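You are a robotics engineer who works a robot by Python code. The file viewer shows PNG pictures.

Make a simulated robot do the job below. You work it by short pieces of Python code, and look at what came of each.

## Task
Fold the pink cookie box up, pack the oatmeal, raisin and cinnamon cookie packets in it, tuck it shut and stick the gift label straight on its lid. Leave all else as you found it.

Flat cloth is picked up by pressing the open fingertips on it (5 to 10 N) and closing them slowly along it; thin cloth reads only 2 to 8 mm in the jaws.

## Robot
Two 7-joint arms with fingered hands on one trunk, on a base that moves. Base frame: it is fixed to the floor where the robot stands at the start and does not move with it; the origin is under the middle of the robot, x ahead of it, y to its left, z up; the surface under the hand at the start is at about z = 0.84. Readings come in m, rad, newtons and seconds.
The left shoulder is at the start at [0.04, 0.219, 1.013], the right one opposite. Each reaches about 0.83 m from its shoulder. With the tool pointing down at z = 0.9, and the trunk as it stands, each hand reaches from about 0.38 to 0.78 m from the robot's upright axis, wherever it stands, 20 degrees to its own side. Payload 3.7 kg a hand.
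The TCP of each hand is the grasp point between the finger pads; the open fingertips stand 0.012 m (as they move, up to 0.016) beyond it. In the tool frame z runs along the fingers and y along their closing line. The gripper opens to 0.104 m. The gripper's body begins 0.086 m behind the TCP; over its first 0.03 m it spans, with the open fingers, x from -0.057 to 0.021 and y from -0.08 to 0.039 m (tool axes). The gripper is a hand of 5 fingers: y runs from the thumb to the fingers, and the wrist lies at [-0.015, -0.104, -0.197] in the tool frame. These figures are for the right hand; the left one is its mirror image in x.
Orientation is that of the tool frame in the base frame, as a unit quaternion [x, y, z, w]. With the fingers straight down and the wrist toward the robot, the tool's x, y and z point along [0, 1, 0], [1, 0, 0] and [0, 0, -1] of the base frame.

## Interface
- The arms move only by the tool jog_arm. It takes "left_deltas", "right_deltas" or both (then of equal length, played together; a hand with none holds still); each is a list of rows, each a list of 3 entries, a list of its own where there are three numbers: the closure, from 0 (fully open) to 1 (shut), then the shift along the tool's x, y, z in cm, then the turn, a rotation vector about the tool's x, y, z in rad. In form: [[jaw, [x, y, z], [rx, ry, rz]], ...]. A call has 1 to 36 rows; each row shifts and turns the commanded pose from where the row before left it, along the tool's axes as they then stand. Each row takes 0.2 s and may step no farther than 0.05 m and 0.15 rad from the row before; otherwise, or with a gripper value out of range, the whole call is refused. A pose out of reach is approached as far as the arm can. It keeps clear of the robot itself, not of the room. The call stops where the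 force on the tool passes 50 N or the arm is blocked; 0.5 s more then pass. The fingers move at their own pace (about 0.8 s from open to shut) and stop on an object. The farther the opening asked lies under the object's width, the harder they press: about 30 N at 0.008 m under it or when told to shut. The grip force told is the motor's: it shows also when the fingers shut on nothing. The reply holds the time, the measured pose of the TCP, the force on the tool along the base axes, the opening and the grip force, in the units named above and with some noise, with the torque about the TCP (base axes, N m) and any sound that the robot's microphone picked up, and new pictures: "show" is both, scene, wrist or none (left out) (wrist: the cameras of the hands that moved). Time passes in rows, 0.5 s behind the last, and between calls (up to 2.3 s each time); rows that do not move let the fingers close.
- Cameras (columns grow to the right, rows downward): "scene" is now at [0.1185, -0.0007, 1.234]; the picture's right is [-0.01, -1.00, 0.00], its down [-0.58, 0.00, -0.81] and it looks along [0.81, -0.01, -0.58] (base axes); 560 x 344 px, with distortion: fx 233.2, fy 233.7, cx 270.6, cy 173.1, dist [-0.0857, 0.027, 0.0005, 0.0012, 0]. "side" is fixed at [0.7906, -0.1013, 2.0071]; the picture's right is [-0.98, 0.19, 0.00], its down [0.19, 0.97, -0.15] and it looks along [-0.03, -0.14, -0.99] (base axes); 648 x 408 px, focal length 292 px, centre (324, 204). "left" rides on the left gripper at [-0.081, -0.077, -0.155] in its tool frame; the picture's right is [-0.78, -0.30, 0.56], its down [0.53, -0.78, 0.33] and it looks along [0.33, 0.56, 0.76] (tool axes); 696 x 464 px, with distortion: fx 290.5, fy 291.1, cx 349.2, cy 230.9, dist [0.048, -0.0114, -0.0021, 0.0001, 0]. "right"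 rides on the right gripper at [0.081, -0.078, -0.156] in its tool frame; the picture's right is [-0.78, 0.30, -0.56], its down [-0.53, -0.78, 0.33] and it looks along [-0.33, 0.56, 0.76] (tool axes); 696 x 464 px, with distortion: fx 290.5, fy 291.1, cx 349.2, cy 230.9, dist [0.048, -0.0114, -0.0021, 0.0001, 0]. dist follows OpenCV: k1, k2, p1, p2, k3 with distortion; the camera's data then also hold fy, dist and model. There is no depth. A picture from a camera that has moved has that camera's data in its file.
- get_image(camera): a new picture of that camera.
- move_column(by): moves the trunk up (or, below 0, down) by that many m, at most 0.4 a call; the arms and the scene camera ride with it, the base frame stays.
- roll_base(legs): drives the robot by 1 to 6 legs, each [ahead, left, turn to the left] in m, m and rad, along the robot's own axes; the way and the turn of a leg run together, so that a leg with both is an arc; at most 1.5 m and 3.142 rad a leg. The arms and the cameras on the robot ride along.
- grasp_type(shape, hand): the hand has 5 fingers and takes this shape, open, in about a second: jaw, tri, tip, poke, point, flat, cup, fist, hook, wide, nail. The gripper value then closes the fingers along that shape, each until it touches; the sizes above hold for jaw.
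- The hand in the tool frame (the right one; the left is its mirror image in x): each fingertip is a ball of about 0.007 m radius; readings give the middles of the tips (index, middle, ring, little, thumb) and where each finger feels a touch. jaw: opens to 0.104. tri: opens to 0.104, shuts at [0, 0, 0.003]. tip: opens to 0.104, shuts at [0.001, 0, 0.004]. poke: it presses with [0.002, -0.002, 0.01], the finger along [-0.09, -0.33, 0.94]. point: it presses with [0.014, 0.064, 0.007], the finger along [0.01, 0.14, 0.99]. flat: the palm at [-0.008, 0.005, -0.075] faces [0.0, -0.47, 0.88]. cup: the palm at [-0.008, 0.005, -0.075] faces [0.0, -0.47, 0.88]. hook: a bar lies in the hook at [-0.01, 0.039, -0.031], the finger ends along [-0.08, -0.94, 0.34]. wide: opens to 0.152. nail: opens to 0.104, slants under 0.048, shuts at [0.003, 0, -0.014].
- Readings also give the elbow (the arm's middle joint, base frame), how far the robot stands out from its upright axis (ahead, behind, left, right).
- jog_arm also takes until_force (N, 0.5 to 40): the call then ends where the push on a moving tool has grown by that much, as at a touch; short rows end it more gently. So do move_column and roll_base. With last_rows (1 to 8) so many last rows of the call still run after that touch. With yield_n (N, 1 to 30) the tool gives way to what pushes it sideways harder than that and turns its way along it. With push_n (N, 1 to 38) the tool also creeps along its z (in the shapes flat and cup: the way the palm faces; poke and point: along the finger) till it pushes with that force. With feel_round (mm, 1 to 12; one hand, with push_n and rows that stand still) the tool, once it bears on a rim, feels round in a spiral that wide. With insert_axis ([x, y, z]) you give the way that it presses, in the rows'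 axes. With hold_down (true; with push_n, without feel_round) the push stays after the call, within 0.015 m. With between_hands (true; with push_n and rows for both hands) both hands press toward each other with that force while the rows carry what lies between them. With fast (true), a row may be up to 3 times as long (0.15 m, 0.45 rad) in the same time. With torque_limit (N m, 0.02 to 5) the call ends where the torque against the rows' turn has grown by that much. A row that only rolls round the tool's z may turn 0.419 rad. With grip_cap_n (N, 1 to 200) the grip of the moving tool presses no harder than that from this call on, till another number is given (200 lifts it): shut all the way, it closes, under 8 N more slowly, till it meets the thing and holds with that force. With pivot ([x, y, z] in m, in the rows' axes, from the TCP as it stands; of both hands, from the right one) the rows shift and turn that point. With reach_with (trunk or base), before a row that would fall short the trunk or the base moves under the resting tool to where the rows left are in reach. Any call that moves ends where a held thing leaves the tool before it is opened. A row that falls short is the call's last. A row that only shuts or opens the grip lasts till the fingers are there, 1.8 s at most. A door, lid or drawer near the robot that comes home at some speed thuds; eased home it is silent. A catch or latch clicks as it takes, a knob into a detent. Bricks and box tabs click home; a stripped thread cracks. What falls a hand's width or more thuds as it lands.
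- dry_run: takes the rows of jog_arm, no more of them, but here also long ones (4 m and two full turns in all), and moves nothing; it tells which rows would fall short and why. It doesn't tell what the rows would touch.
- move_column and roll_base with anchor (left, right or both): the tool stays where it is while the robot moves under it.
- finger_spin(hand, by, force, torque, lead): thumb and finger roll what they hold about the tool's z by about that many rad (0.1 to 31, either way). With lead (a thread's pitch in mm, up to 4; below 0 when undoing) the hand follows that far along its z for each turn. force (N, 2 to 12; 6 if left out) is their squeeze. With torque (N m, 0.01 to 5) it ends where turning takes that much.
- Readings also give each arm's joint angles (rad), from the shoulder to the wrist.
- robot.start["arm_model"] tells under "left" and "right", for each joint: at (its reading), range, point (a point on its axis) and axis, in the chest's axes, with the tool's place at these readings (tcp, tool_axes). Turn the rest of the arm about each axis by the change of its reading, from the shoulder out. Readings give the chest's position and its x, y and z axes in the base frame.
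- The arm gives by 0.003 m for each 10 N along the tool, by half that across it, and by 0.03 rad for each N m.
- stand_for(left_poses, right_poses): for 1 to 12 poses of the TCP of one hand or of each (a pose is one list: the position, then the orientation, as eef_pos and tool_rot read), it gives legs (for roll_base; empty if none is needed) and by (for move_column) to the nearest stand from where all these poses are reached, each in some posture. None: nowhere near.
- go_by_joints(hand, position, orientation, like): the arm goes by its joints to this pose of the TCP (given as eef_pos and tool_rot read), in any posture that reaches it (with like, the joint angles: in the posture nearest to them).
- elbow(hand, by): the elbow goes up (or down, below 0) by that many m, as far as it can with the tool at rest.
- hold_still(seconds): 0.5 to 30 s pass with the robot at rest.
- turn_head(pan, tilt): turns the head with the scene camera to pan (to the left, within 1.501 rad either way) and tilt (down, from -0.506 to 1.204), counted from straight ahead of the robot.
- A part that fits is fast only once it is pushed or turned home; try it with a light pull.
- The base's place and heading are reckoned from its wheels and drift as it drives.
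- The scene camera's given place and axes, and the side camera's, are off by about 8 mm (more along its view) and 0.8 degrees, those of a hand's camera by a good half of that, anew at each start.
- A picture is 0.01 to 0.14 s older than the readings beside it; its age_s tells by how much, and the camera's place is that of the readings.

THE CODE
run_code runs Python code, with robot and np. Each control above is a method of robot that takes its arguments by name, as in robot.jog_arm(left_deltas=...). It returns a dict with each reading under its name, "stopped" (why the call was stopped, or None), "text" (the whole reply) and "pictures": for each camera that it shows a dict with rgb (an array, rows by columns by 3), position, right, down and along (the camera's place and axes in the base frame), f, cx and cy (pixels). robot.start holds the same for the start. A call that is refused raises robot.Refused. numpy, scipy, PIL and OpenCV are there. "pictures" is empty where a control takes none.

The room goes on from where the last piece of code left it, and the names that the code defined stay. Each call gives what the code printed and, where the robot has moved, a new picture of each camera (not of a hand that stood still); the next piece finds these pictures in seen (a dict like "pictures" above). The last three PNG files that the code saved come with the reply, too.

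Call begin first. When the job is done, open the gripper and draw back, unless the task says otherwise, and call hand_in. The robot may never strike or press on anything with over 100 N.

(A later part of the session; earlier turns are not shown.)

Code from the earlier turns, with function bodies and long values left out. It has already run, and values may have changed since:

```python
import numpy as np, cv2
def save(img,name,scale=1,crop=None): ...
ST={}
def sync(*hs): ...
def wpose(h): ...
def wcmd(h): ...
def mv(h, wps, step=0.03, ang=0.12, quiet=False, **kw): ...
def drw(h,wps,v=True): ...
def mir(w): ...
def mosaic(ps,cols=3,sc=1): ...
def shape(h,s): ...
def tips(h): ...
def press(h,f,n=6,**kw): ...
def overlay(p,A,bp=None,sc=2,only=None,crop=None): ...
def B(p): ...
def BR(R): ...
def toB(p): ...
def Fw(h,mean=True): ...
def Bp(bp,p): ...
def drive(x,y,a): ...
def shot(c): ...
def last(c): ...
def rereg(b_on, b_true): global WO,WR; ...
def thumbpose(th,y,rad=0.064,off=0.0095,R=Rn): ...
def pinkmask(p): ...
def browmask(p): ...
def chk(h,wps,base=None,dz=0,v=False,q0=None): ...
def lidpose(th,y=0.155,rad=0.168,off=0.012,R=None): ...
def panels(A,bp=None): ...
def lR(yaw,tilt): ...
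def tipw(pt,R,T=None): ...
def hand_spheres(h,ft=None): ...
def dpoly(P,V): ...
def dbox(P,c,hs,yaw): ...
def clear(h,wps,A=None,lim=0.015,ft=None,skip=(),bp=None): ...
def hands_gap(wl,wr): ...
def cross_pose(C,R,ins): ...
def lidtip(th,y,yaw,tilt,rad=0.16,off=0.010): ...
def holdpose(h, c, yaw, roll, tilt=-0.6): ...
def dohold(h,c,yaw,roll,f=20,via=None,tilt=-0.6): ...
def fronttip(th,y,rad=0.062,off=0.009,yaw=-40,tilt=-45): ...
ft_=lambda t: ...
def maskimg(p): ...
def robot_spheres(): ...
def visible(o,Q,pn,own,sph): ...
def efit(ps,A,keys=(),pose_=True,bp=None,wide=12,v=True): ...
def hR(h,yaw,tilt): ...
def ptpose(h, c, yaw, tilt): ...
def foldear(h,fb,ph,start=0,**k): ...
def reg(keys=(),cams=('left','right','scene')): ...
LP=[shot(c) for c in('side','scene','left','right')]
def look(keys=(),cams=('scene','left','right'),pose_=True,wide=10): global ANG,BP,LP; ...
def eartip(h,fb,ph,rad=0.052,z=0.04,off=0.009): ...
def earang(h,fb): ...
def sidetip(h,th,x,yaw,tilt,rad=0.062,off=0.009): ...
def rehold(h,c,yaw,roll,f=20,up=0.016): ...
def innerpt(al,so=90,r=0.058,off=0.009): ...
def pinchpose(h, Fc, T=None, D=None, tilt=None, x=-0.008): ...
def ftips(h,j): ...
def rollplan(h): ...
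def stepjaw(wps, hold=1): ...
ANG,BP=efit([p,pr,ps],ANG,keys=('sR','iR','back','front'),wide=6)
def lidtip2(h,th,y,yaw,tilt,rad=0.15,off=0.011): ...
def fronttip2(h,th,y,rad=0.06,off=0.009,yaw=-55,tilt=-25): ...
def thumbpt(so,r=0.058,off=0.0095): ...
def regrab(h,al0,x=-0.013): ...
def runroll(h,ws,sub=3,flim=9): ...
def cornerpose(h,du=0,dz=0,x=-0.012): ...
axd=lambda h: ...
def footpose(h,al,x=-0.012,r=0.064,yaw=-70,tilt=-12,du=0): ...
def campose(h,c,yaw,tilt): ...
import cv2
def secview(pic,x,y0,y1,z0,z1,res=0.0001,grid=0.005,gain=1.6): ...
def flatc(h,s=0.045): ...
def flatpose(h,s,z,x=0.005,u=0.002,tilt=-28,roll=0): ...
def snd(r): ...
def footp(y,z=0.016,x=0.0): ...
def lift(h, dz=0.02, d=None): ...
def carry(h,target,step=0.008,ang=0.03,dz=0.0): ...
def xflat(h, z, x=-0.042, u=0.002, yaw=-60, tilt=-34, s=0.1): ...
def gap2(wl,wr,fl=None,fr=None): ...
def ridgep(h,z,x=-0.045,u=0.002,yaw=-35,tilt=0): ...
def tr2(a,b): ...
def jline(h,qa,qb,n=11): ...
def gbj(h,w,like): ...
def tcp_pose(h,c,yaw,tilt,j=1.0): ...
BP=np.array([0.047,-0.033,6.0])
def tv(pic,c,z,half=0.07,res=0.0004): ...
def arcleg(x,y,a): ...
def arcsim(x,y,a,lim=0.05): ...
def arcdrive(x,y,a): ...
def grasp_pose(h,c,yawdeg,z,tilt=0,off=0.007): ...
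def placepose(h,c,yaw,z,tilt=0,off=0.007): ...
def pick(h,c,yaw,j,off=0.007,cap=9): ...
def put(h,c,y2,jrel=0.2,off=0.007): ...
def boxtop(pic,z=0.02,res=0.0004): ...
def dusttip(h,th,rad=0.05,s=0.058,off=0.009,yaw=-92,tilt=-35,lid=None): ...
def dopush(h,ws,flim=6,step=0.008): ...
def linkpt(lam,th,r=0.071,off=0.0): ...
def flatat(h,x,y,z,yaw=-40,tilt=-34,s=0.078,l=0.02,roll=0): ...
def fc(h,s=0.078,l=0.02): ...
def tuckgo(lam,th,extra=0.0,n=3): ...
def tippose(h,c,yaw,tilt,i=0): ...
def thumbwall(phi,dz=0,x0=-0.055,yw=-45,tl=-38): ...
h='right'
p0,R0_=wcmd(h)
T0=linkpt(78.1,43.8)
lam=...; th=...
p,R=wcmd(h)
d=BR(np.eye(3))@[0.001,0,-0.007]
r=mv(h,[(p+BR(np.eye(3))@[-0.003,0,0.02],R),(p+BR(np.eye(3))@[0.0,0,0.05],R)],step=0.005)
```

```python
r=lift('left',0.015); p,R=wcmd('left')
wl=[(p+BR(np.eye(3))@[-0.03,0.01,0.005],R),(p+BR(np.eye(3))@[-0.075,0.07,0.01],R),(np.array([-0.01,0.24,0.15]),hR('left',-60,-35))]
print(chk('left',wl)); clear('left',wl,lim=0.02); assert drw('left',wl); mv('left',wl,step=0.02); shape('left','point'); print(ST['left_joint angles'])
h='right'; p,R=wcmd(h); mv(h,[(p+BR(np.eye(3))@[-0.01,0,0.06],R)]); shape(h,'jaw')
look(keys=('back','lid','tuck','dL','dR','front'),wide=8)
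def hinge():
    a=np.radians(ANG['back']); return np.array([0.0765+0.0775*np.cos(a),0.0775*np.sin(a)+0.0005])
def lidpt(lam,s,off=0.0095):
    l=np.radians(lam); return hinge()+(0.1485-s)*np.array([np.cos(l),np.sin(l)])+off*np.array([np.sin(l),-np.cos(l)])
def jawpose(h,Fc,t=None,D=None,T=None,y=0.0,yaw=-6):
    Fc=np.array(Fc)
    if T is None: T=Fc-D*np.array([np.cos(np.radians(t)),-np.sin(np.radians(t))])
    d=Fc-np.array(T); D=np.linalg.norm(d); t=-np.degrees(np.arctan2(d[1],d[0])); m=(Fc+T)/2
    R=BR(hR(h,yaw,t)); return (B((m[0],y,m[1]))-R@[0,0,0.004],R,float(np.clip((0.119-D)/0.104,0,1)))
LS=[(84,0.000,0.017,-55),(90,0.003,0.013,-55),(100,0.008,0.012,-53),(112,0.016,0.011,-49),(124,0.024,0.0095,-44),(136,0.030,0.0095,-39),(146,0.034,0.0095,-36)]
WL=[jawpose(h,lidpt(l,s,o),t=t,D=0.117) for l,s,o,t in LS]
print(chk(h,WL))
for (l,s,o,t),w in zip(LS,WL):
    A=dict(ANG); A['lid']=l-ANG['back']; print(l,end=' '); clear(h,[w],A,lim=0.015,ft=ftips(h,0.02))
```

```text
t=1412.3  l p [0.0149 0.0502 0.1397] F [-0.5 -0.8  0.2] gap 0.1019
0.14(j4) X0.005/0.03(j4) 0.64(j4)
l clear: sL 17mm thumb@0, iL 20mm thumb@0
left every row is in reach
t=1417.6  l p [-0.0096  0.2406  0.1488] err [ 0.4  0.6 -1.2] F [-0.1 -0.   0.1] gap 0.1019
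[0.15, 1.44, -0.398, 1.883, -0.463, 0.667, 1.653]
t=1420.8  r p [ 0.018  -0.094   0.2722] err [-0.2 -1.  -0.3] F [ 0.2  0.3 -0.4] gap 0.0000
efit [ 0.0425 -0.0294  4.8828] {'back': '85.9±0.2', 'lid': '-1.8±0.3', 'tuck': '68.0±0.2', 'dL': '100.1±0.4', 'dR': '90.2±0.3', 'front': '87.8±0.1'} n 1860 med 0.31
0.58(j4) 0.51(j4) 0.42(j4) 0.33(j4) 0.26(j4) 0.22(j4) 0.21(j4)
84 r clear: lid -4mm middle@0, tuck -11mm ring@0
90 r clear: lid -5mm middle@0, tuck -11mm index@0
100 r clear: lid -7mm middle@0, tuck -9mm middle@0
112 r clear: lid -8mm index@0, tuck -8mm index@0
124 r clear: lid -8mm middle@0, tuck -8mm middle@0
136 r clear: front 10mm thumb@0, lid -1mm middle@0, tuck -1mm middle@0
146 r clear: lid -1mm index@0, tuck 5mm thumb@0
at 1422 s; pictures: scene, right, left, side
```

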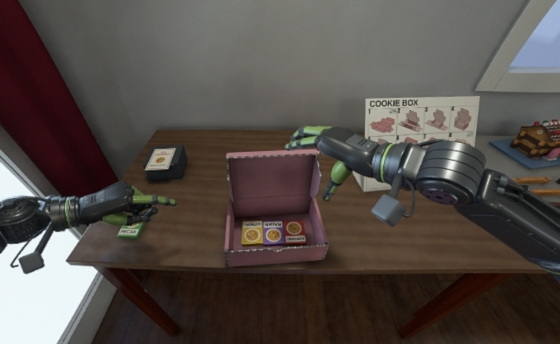

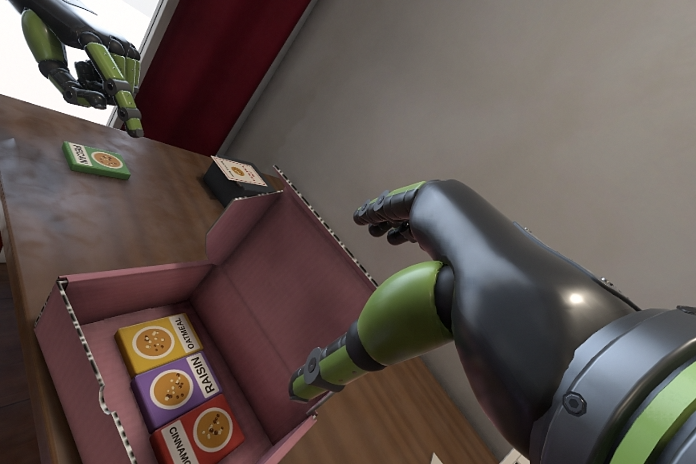

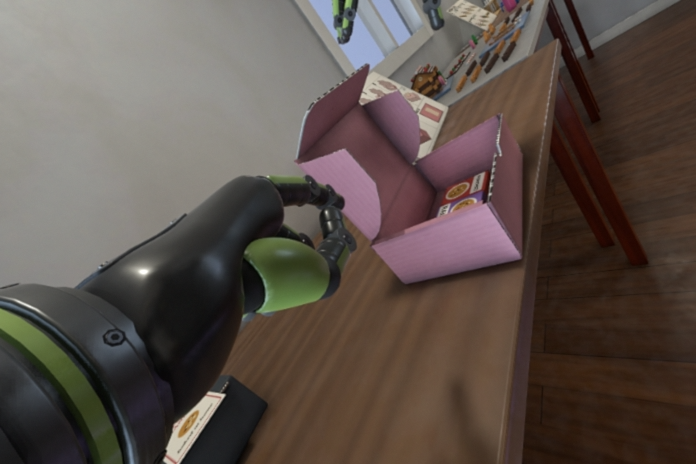

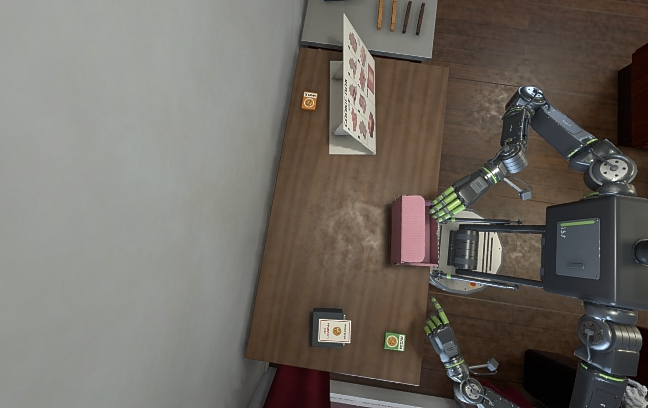

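```python
import inspect
sync()
look(keys=('back','lid','tuck','front'),wide=6)
print(BP,{k:round(float(v),1) for k,v in ANG.items()})
save(overlay(LP[0],ANG,sc=2),'a.png')
save(overlay(LP[1],ANG,sc=1.5),'b.png')
save(overlay(LP[2],ANG,sc=1.5),'c.png')
```

```text
efit [ 0.0425 -0.0295  4.8697] {'back': '85.9±0.2', 'lid': '-1.9±0.3', 'tuck': '68.0±0.2', 'front': '87.7±0.1'} n 1855 med 0.32
[ 0.0425 -0.0295  4.8697] {'front': 87.7, 'back': 85.9, 'lid': -1.9, 'tuck': 68.0, 'eFL': 92.0, 'eFR': 94.0, 'eBL': 95.1, 'eBR': 93.5, 'dL': 100.1, 'dR': 90.2, 'sL': 88.7, 'sR': 85.0, 'iL': 180.0, 'iR': 180.0, 'pitch': 0.0}
at 1422 s; pictures: a.png, b.png, c.png
```

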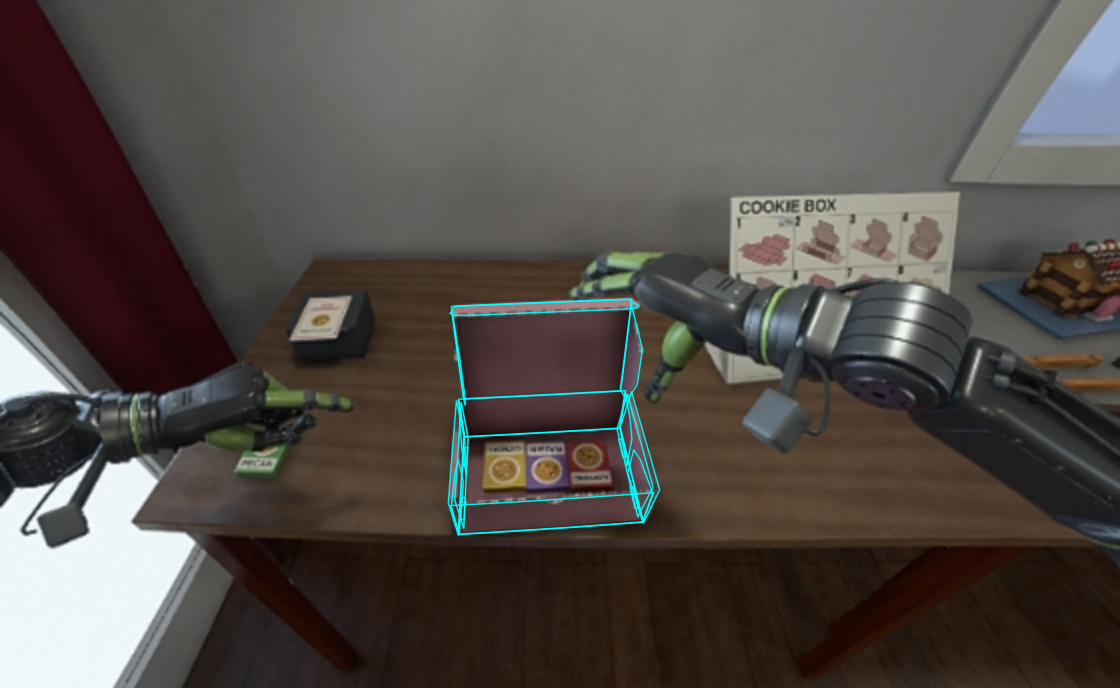

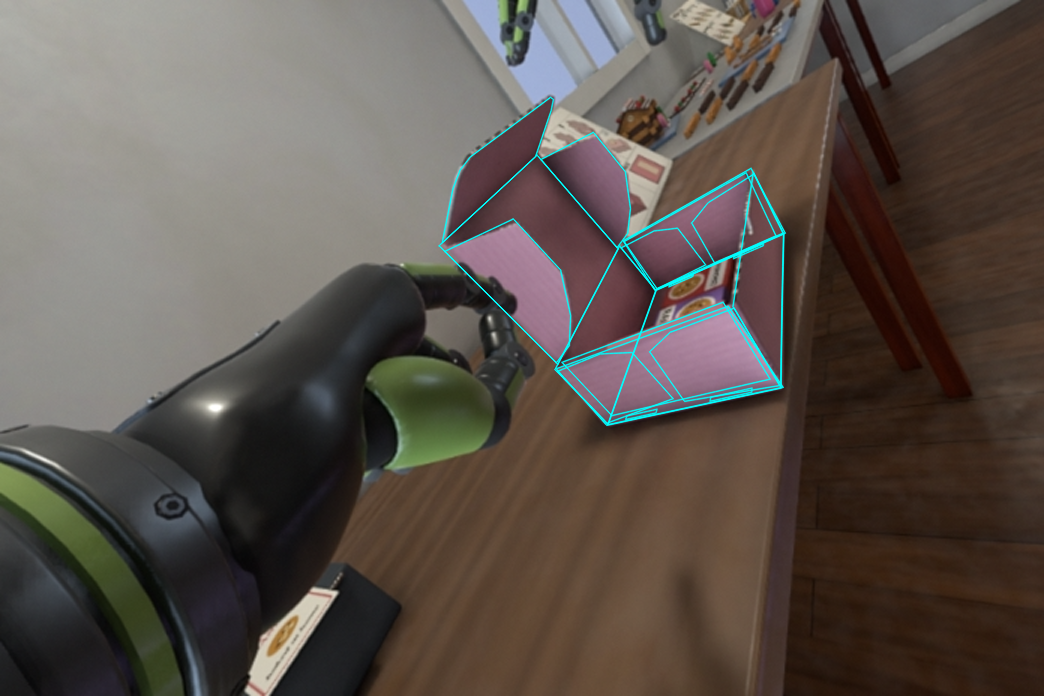

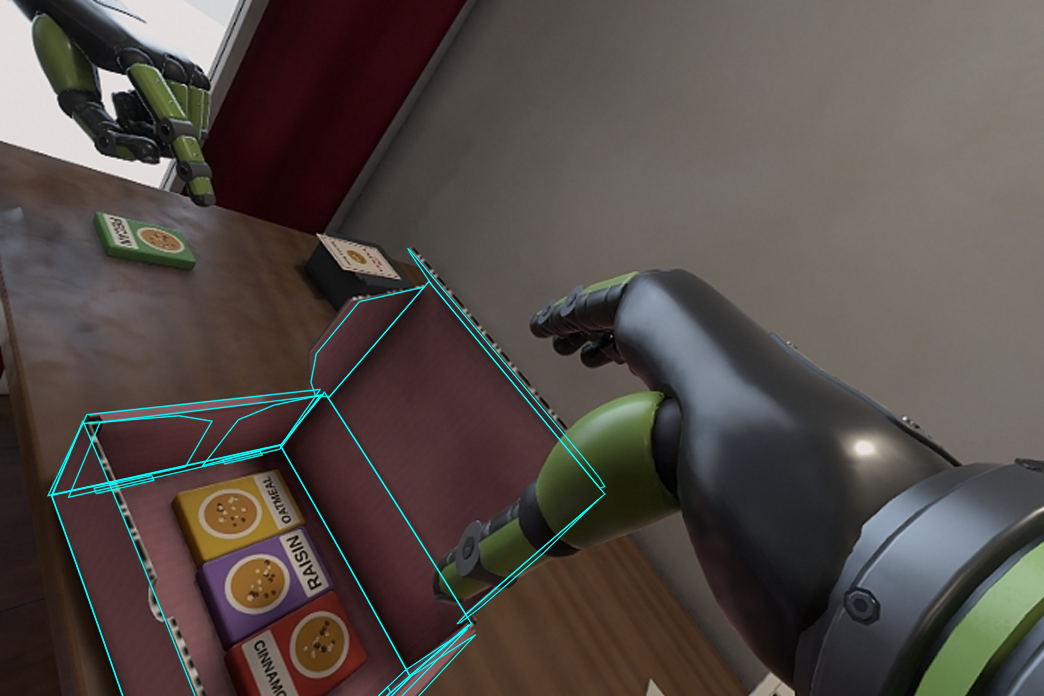

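```python
LS=[(84,0,.017,-55),(90,.003,.013,-55),(100,.008,.012,-53),(112,.016,.011,-49),(124,.024,.0095,-44),(136,.030,.0095,-39),(146,.034,.0095,-36)]
WL=[jawpose('right',lidpt(l,s,o),t=t,D=0.117) for l,s,o,t in LS]
p0,R0=wcmd('right'); print(p0)
for w in WL: print(np.round(w[0],3),round(w[2],3))
pre=(WL[0][0]+[0,0,0.035],WL[0][1],WL[0][2])
up=(p0+[-0.01,0,0.02],R0,0)
print(chk('right',[up,pre]+WL,v=True))
from scipy.spatial.transform import Rotation as Rot, Slerp
def interp(a,b,n=6):
    S=Slerp([0,1],Rot.from_matrix([a[1],b[1]])); return [(a[0]*(1-t)+b[0]*t,S(t).as_matrix()) for t in np.linspace(0,1,n)]
clear('right',interp(up,pre),ft=ftips('right',0),lim=0.03)
clear('right',interp(pre,WL[0]),ft=ftips('right',0),lim=0.03)
```

```text
[ 0.018  -0.0939  0.2721]
[ 0.12  -0.023  0.178] 0.019
[ 0.101 -0.025  0.178] 0.019
[ 0.074 -0.027  0.174] 0.019
[ 0.044 -0.03   0.163] 0.019
[ 0.018 -0.032  0.149] 0.019
[-0.002 -0.033  0.133] 0.019
[-0.014 -0.035  0.119] 0.019
[ 1.09  0.93 -0.84  2.31  0.98 -0.92  0.57] elbow [-0.21 -0.49  0.28] wrist [-0.12 -0.24  0.4 ]
[ 0.64  0.29 -0.95  1.99 -0.55 -1.06  1.04] elbow [-0.2  -0.32  0.12] wrist [-0.09 -0.08  0.24]
[ 0.56  0.29 -0.94  1.94 -0.65 -0.98  1.09] elbow [-0.22 -0.32  0.1 ] wrist [-0.09 -0.08  0.21]
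[ 0.5   0.29 -0.93  2.   -0.67 -1.    1.06] elbow [-0.24 -0.32  0.09] wrist [-0.11 -0.08  0.21]
[ 0.44  0.28 -0.92  2.09 -0.66 -1.05  0.98] elbow [-0.26 -0.32  0.08] wrist [-0.14 -0.08  0.21]
[ 0.35  0.27 -0.91  2.18 -0.63 -1.11  0.89] elbow [-0.28 -0.32  0.07] wrist [-0.17 -0.09  0.21]
[ 0.28  0.24 -0.89  2.25 -0.59 -1.18  0.79] elbow [-0.3  -0.31  0.06] wrist [-0.19 -0.09  0.22]
[ 0.22  0.21 -0.87  2.29 -0.55 -1.24  0.71] elbow [-0.32 -0.3   0.05] wrist [-0.2  -0.09  0.22]
[ 0.17  0.2  -0.86  2.3  -0.54 -1.26  0.68] elbow [-0.33 -0.29  0.05] wrist [-0.21 -0.09  0.22]
0.20(j4) 0.52(j4) 0.58(j4) 0.51(j4) 0.42(j4) 0.33(j4) 0.26(j4) 0.22(j4) 0.21(j4)
r clear: tuck 9mm palm@5, lid 28mm index@5
r clear: lid -4mm middle@5, tuck -11mm little@4
at 1422 s; pictures: none, as the robot has not moved
```

```python
def secplot(items,x0=-0.22,x1=0.2,z0=-0.01,z1=0.36,sc=1400):
    im=np.full((int((z1-z0)*sc),int((x1-x0)*sc),3),255,np.uint8)
    P2=lambda x,z:(int((x-x0)*sc),int((z1-z)*sc))
    for h,w,A,ft in items:
        if w is not None:
            Ps,rs,nm=hand_spheres(h,ft); P=np.array(w[0])+Ps@w[1].T
            for p,r,n in zip(P,rs,nm):
                b=toB(p); col={'thumb':(200,0,0),'little':(0,160,0),'index':(0,0,220)}.get(n,(150,150,150))
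                if n!='cam': cv2.circle(im,P2(b[0],b[2]),int(r*sc),col,1,cv2.LINE_AA)
        if A is not None:
            for n,V in panels(A).items():
                if n in('base','front','back','lid','tuck','dR'):
                    b=np.array([toB(v) for v in V]); cv2.polylines(im,[np.array([P2(q[0],q[2]) for q in b])],True,(230,0,160) if n!='dR' else (255,190,220),2 if n!='dR' else 1,cv2.LINE_AA)
    return im
ims=[]
for w,l in [(pre,84),(WL[0],84),(WL[2],100),(WL[4],124),(WL[5],136),(WL[6],146)]:
    A=dict(ANG); A['lid']=l-A['back']; ims.append(secplot([('right',w,A,ftips('right',0.02))],sc=1000))
save(mosaic(ims,3),'a.png')
```

```text
at 1422 s; pictures: a.png
```

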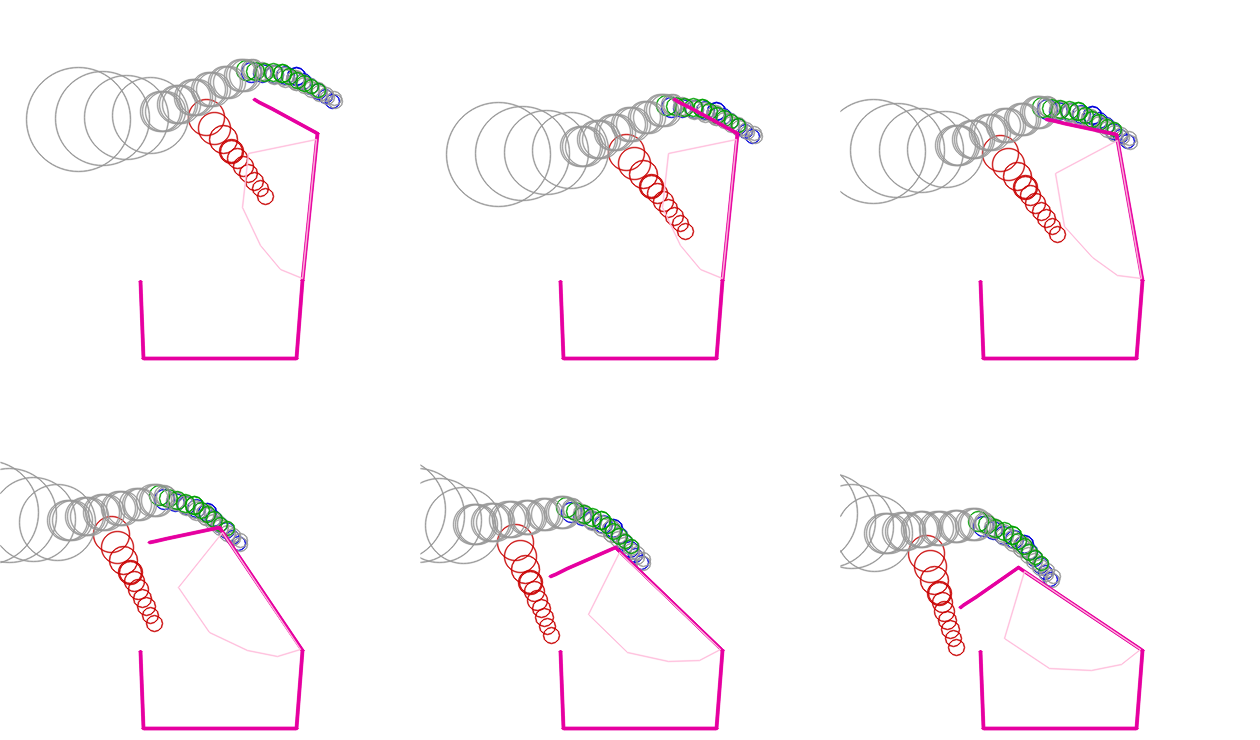

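```python
r=mv('right',[up,pre],step=0.02,ang=0.1)
r=mv('right',[(WL[1][0]+[0,0,0.012],WL[1][1],WL[1][2]),WL[2]],step=0.006,ang=0.04)
print(snd(r),Fw('right'))
ANG['lid']=102-ANG['back']; ANG['tuck']=72
look(keys=('back','lid','tuck','front'),wide=14)
save(overlay(LP[0],ANG,sc=3,crop=(170,100,400,290)),'a.png')
save(overlay(LP[1],ANG,sc=2,crop=(250,0,600,320)),'b.png')
save(overlay(LP[2],ANG,sc=1.5),'c.png')
```

```text
t=1424.4  r p [ 0.1229 -0.0225  0.2145] err [2.9 0.7 1.4] F [0.3 0.4 0.8] gap 0.0963
t=1427.5  r p [ 0.0727 -0.0266  0.1833] err [-0.8  0.6  9.4] 1.3deg F [-1.1 -0.2 12.8] gap 0.0999 touch: [[0.0074, 0.0488, -0.0097], -, -, -, -]
[] [-1.1044 -0.1739 12.8   ]
efit [ 0.0436 -0.0294  4.905 ] {'back': '87.3±0.2', 'lid': '10.6±0.3', 'tuck': '77.7±0.3', 'front': '87.4±0.2'} n 1230 med 0.24
at 1427 s; pictures: scene, right, side, a.png, b.png, c.png
```

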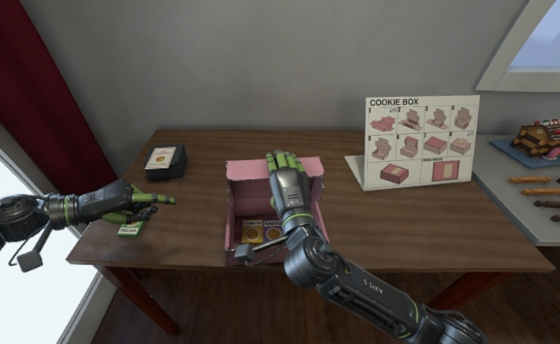

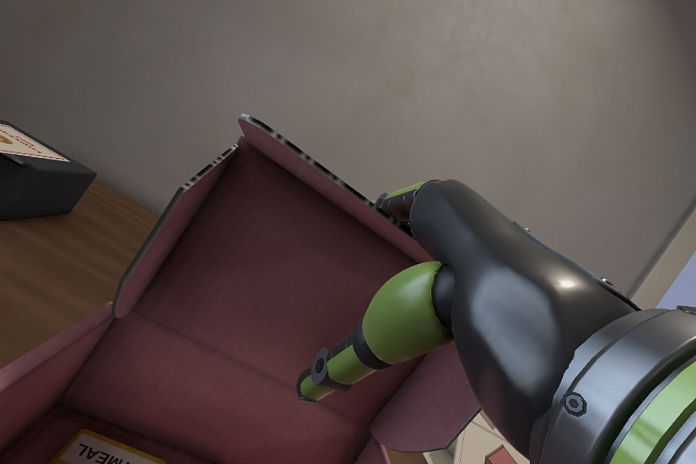

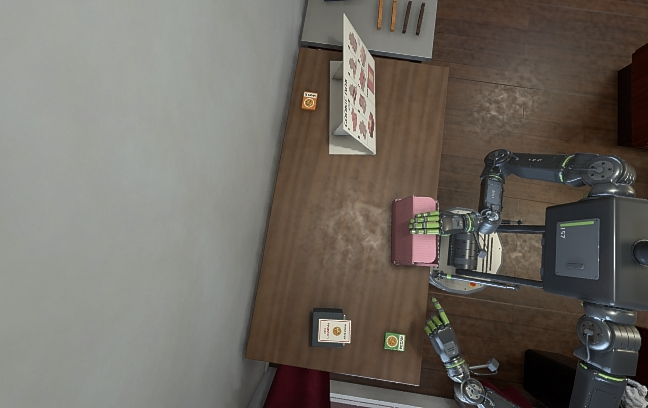

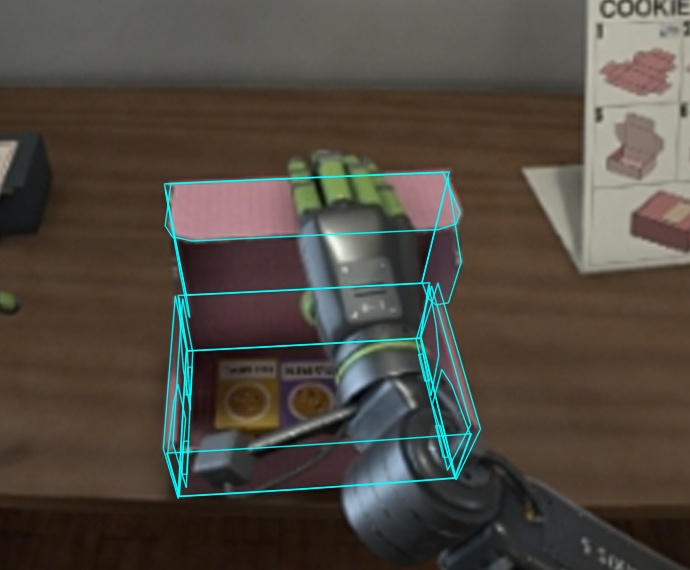

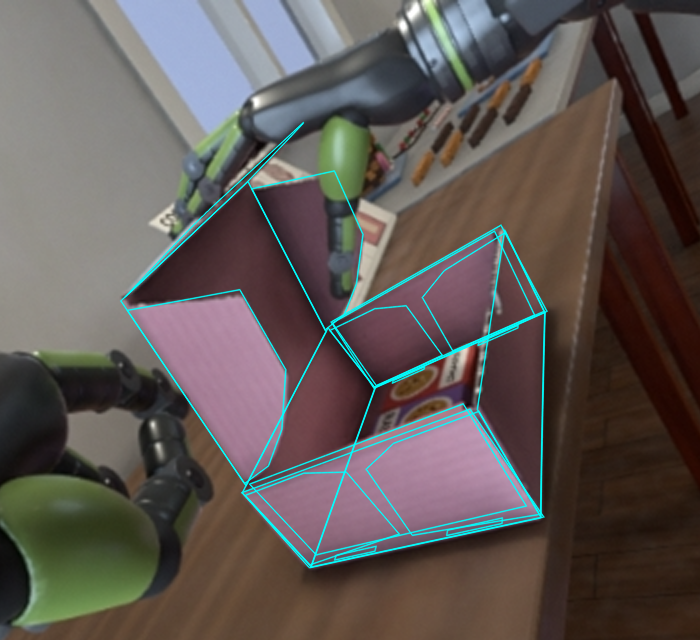

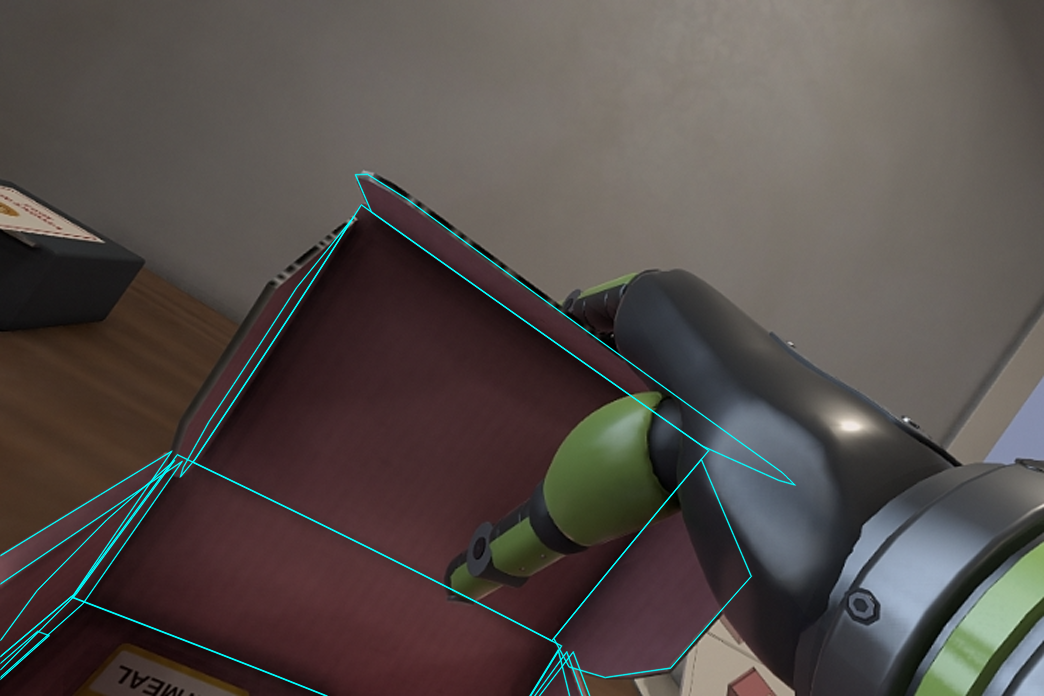

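```python
p,R=wcmd('right'); r=mv('right',[(p+[-0.002,0,0.007],R,None,3)])
ANG['dL']=92
look(keys=('back','lid','tuck','front','dL','dR','sL','sR'),wide=8)
save(overlay(LP[0],ANG,sc=3,crop=(170,100,400,290)),'a.png')
save(overlay(LP[2],ANG,sc=1.5),'b.png')
save(LP[2],'c.png',2,(60,100,560,464))
```

```text
t=1428.6  r p [ 0.0718 -0.0276  0.1864] err [ 0.3 -0.5  5.5] 1.2deg F [0.2 0.5 7.8] gap 0.0972 touch: [[0.0066, 0.0489, -0.0014], -, -, -, -]
efit [ 0.0434 -0.0305  4.7267] {'back': '87.0±0.2', 'lid': '11.6±0.3', 'tuck': '73.6±0.3', 'front': '87.4±0.2', 'dL': '94.1±0.3', 'dR': '90.9±0.5', 'sL': '88.6±0.2', 'sR': '85.1±0.7'} n 1222 med 0.26
at 1429 s; pictures: scene, right, side, a.png, b.png, c.png
```

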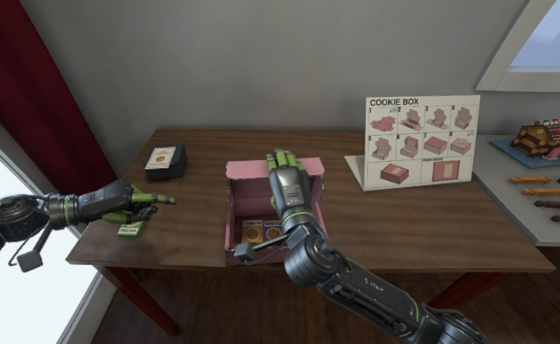

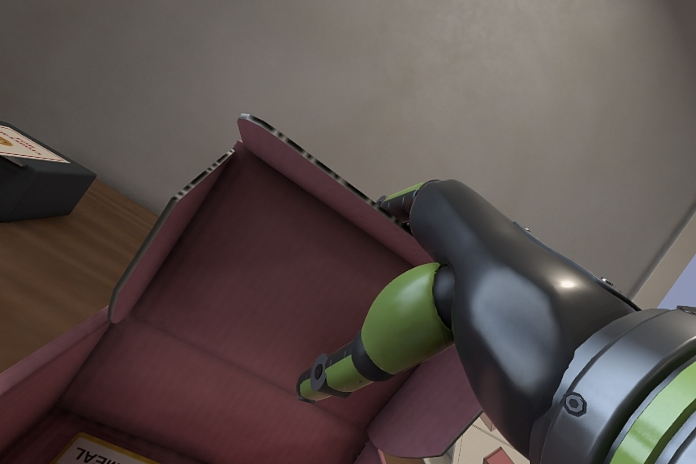

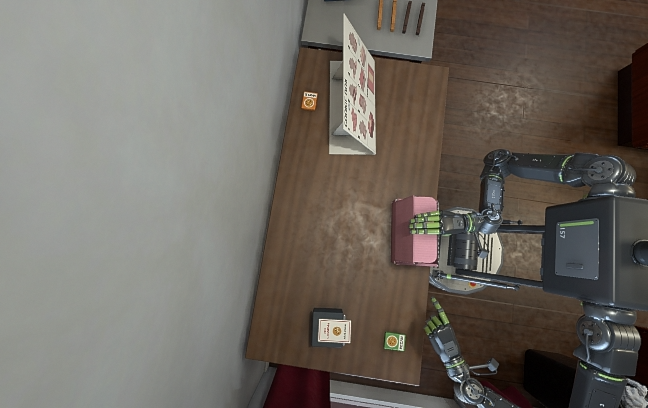

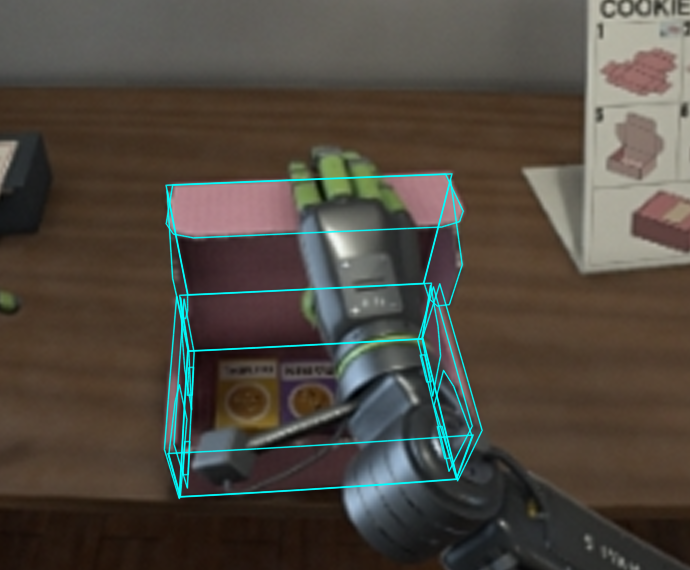

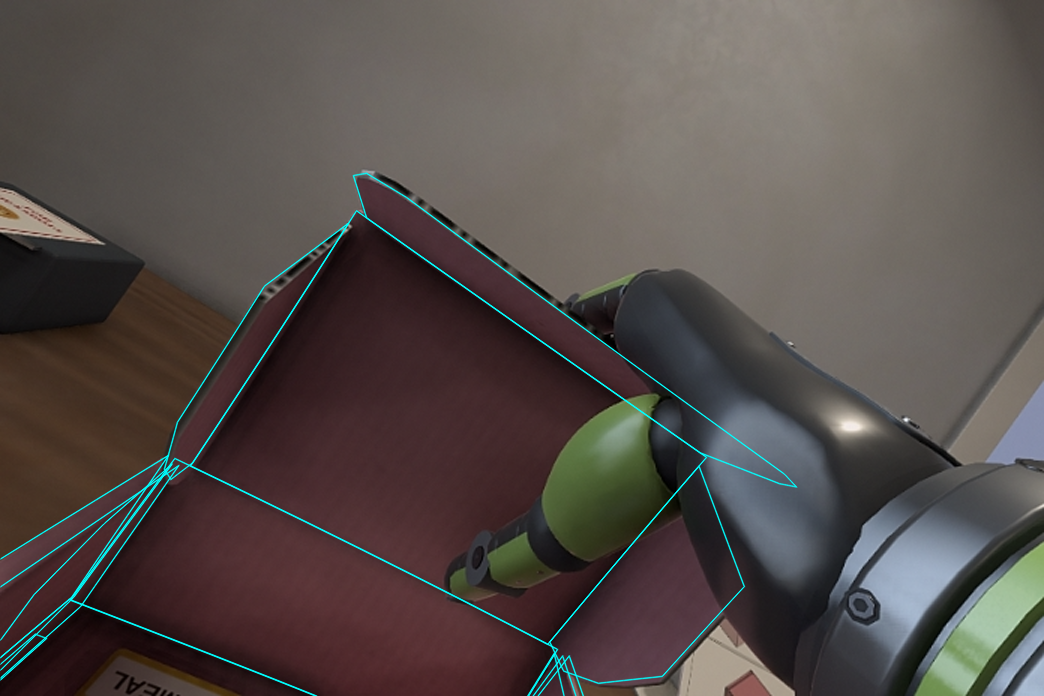

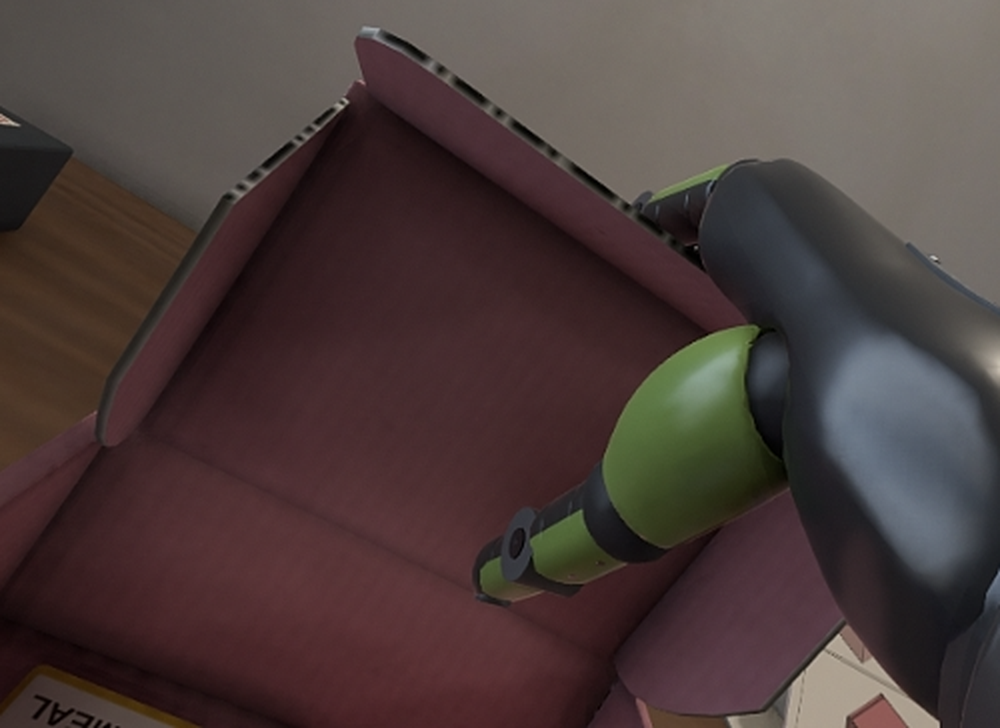

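```python
def onlid(h,i=0,aim=False):
    p,R=wcmd(h) if aim else wpose(h); b=toB(p+R@np.array(ST[h+'_fingertips'][i])); l=np.radians(ANG['back']+ANG['lid']); d=np.array([b[0],b[2]])-hinge()
    return np.round([0.1485-d@[np.cos(l),np.sin(l)], d@[np.sin(l),-np.cos(l)], b[1]],4)
for i in range(5): print(onlid('right',i),onlid('right',i,True))
W2=[jawpose('right',lidpt(l,s,o),t=t,D=0.117) for l,s,o,t in [(105,-0.002,.0095,-51),(112,0.0,.0095,-49),(118,.002,.0095,-46.5)]]
print([np.round(w[0],4) for w in W2], wcmd('right')[0])
```

```text
[-0.0038  0.0058  0.0101] [0.0024 0.0055 0.0108]
[-0.0048  0.0098 -0.0056] [ 0.0014  0.0094 -0.0049]
[-0.0084  0.0079 -0.0229] [-0.0023  0.0076 -0.0222]
[-0.0157 -0.0071 -0.0394] [-0.0101 -0.0073 -0.0386]
[ 0.0772 -0.075  -0.0029] [ 0.0817 -0.0769 -0.0026]
[array([ 0.0543, -0.0299,  0.1828]), array([ 0.0359, -0.0315,  0.1776]), array([ 0.0206, -0.0327,  0.172 ])] [ 0.0715 -0.0271  0.1809]
at 1429 s; pictures: none, as the robot has not moved
```

```python
W2=[jawpose('right',lidpt(l,s,o),t=t,D=0.117) for l,s,o,t in [(105,0.0,.0085,-51),(112,0.0,.0085,-49),(118,.002,.0095,-46.5)]]
for w in W2:
    r=mv('right',[w,w[:2]+(None,1)],step=0.006,ang=0.04)
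    if snd(r): print(snd(r))
    if np.linalg.norm(Fw('right'))>12: break
ANG['lid']=118-ANG['back']; ANG['tuck']=72
look(keys=('back','lid','tuck','front','dL','dR'),wide=10)
print(onlid('right',0),onlid('right',1))
save(overlay(LP[0],ANG,sc=3,crop=(170,100,400,290)),'a.png')
save(overlay(LP[1],ANG,sc=2,crop=(250,0,600,320)),'b.png')
save(overlay(LP[2],ANG,sc=1.5),'c.png')
```

```text
t=1429.8  r p [ 0.0547 -0.0287  0.1856] err [0.8 1.2 5. ] F [-1.1  1.6  6. ] gap 0.0972 touch: [[0.006, 0.0515, -0.0015], -, -, -, -]
t=1430.9  r p [ 0.0357 -0.0306  0.1805] err [0.7 0.9 3.3] F [-0.2 -0.5  4.4] gap 0.0968 touch: [[0.006, 0.0502, -0.0024], -, -, -, -]
t=1432.2  r p [ 0.0215 -0.0335  0.1761] err [ 0.9 -0.7  4.1] F [-0.3  1.6  5.3] gap 0.0973 touch: [[0.0073, 0.051, -0.0029], -, -, -, -]
efit [ 0.0432 -0.0301  4.9284] {'back': '90.5±0.2', 'lid': '24.6±0.3', 'tuck': '65.6±0.3', 'front': '87.5±0.1', 'dL': '96.1±0.3', 'dR': '89.5±0.6'} n 1258 med 0.32
[-0.0017  0.0081  0.009 ] [ 0.0009  0.0098 -0.0071]
at 1432 s; pictures: scene, right, side, a.png, b.png, c.png
```

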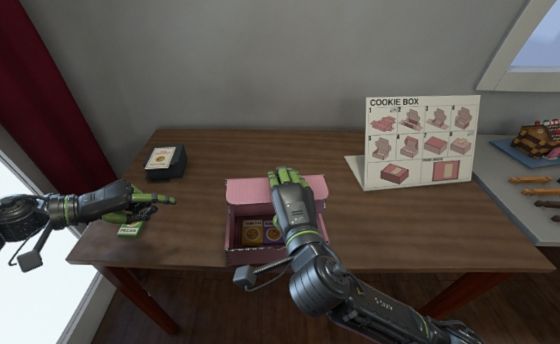

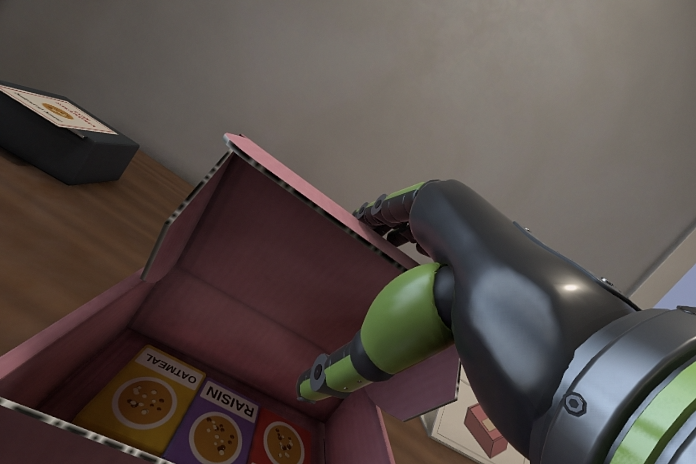

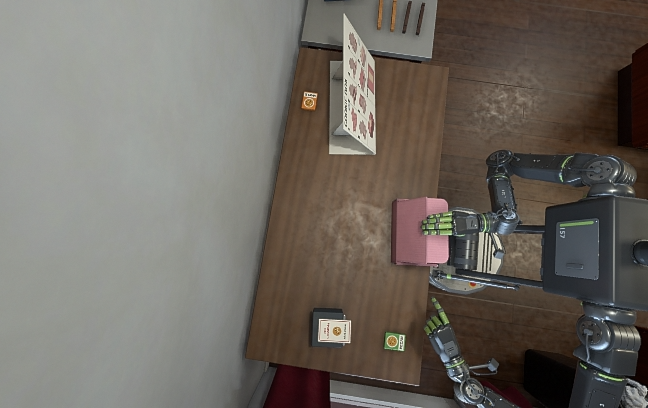

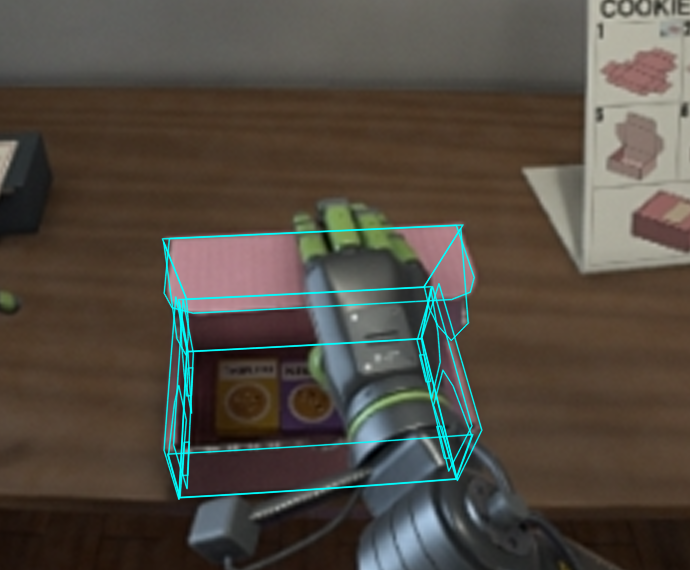

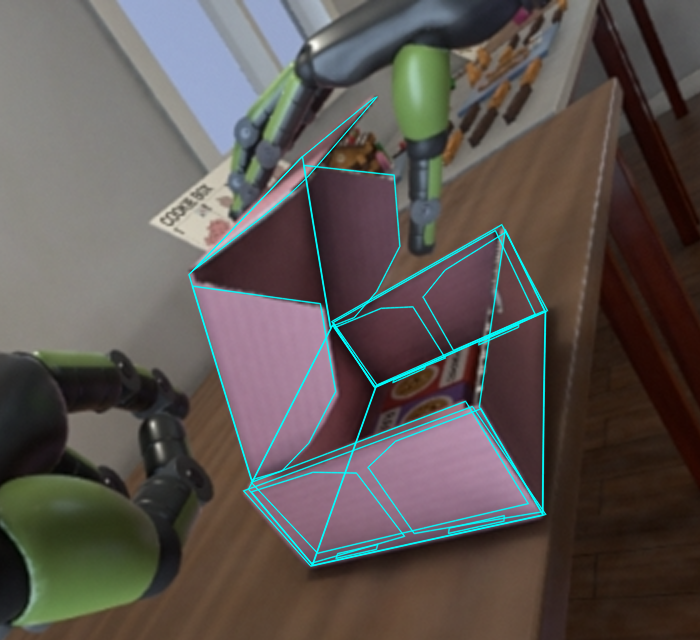

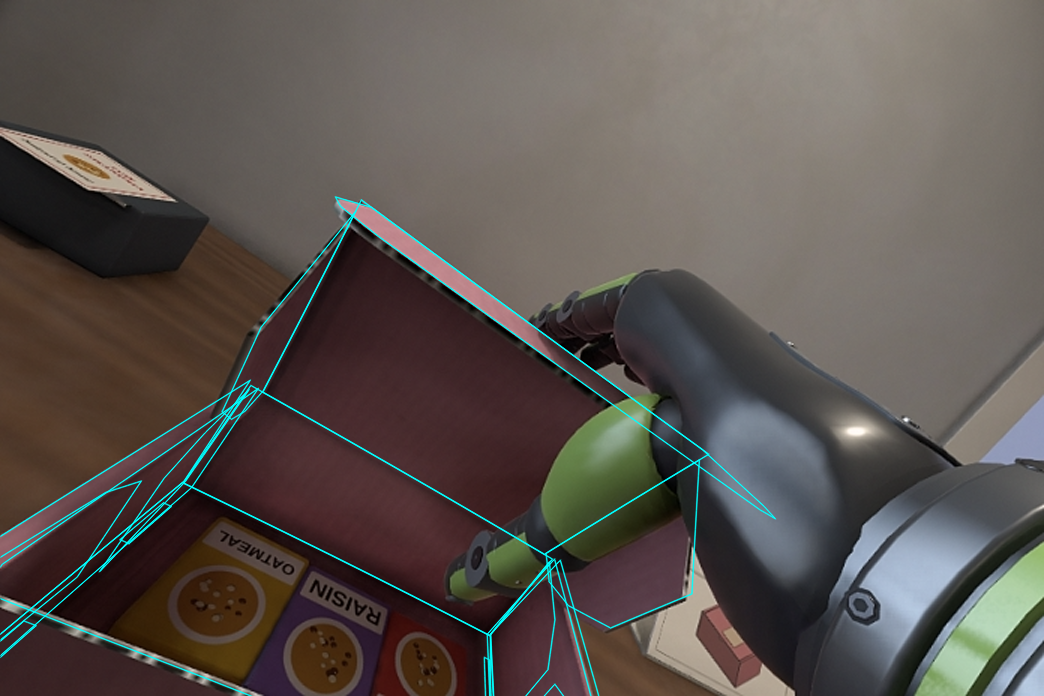

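```python
def gam(p,g=1.6): return (255*(p['rgb']/255.)**(1/g)).astype(np.uint8)
save(gam(LP[2]),'a.png',5,(80,180,260,340))
save(gam(LP[2]),'b.png',5,(320,320,500,464))
save(gam(LP[1]),'c.png',5,(330,100,510,280))
```

```text
at 1432 s; pictures: a.png, b.png, c.png
```

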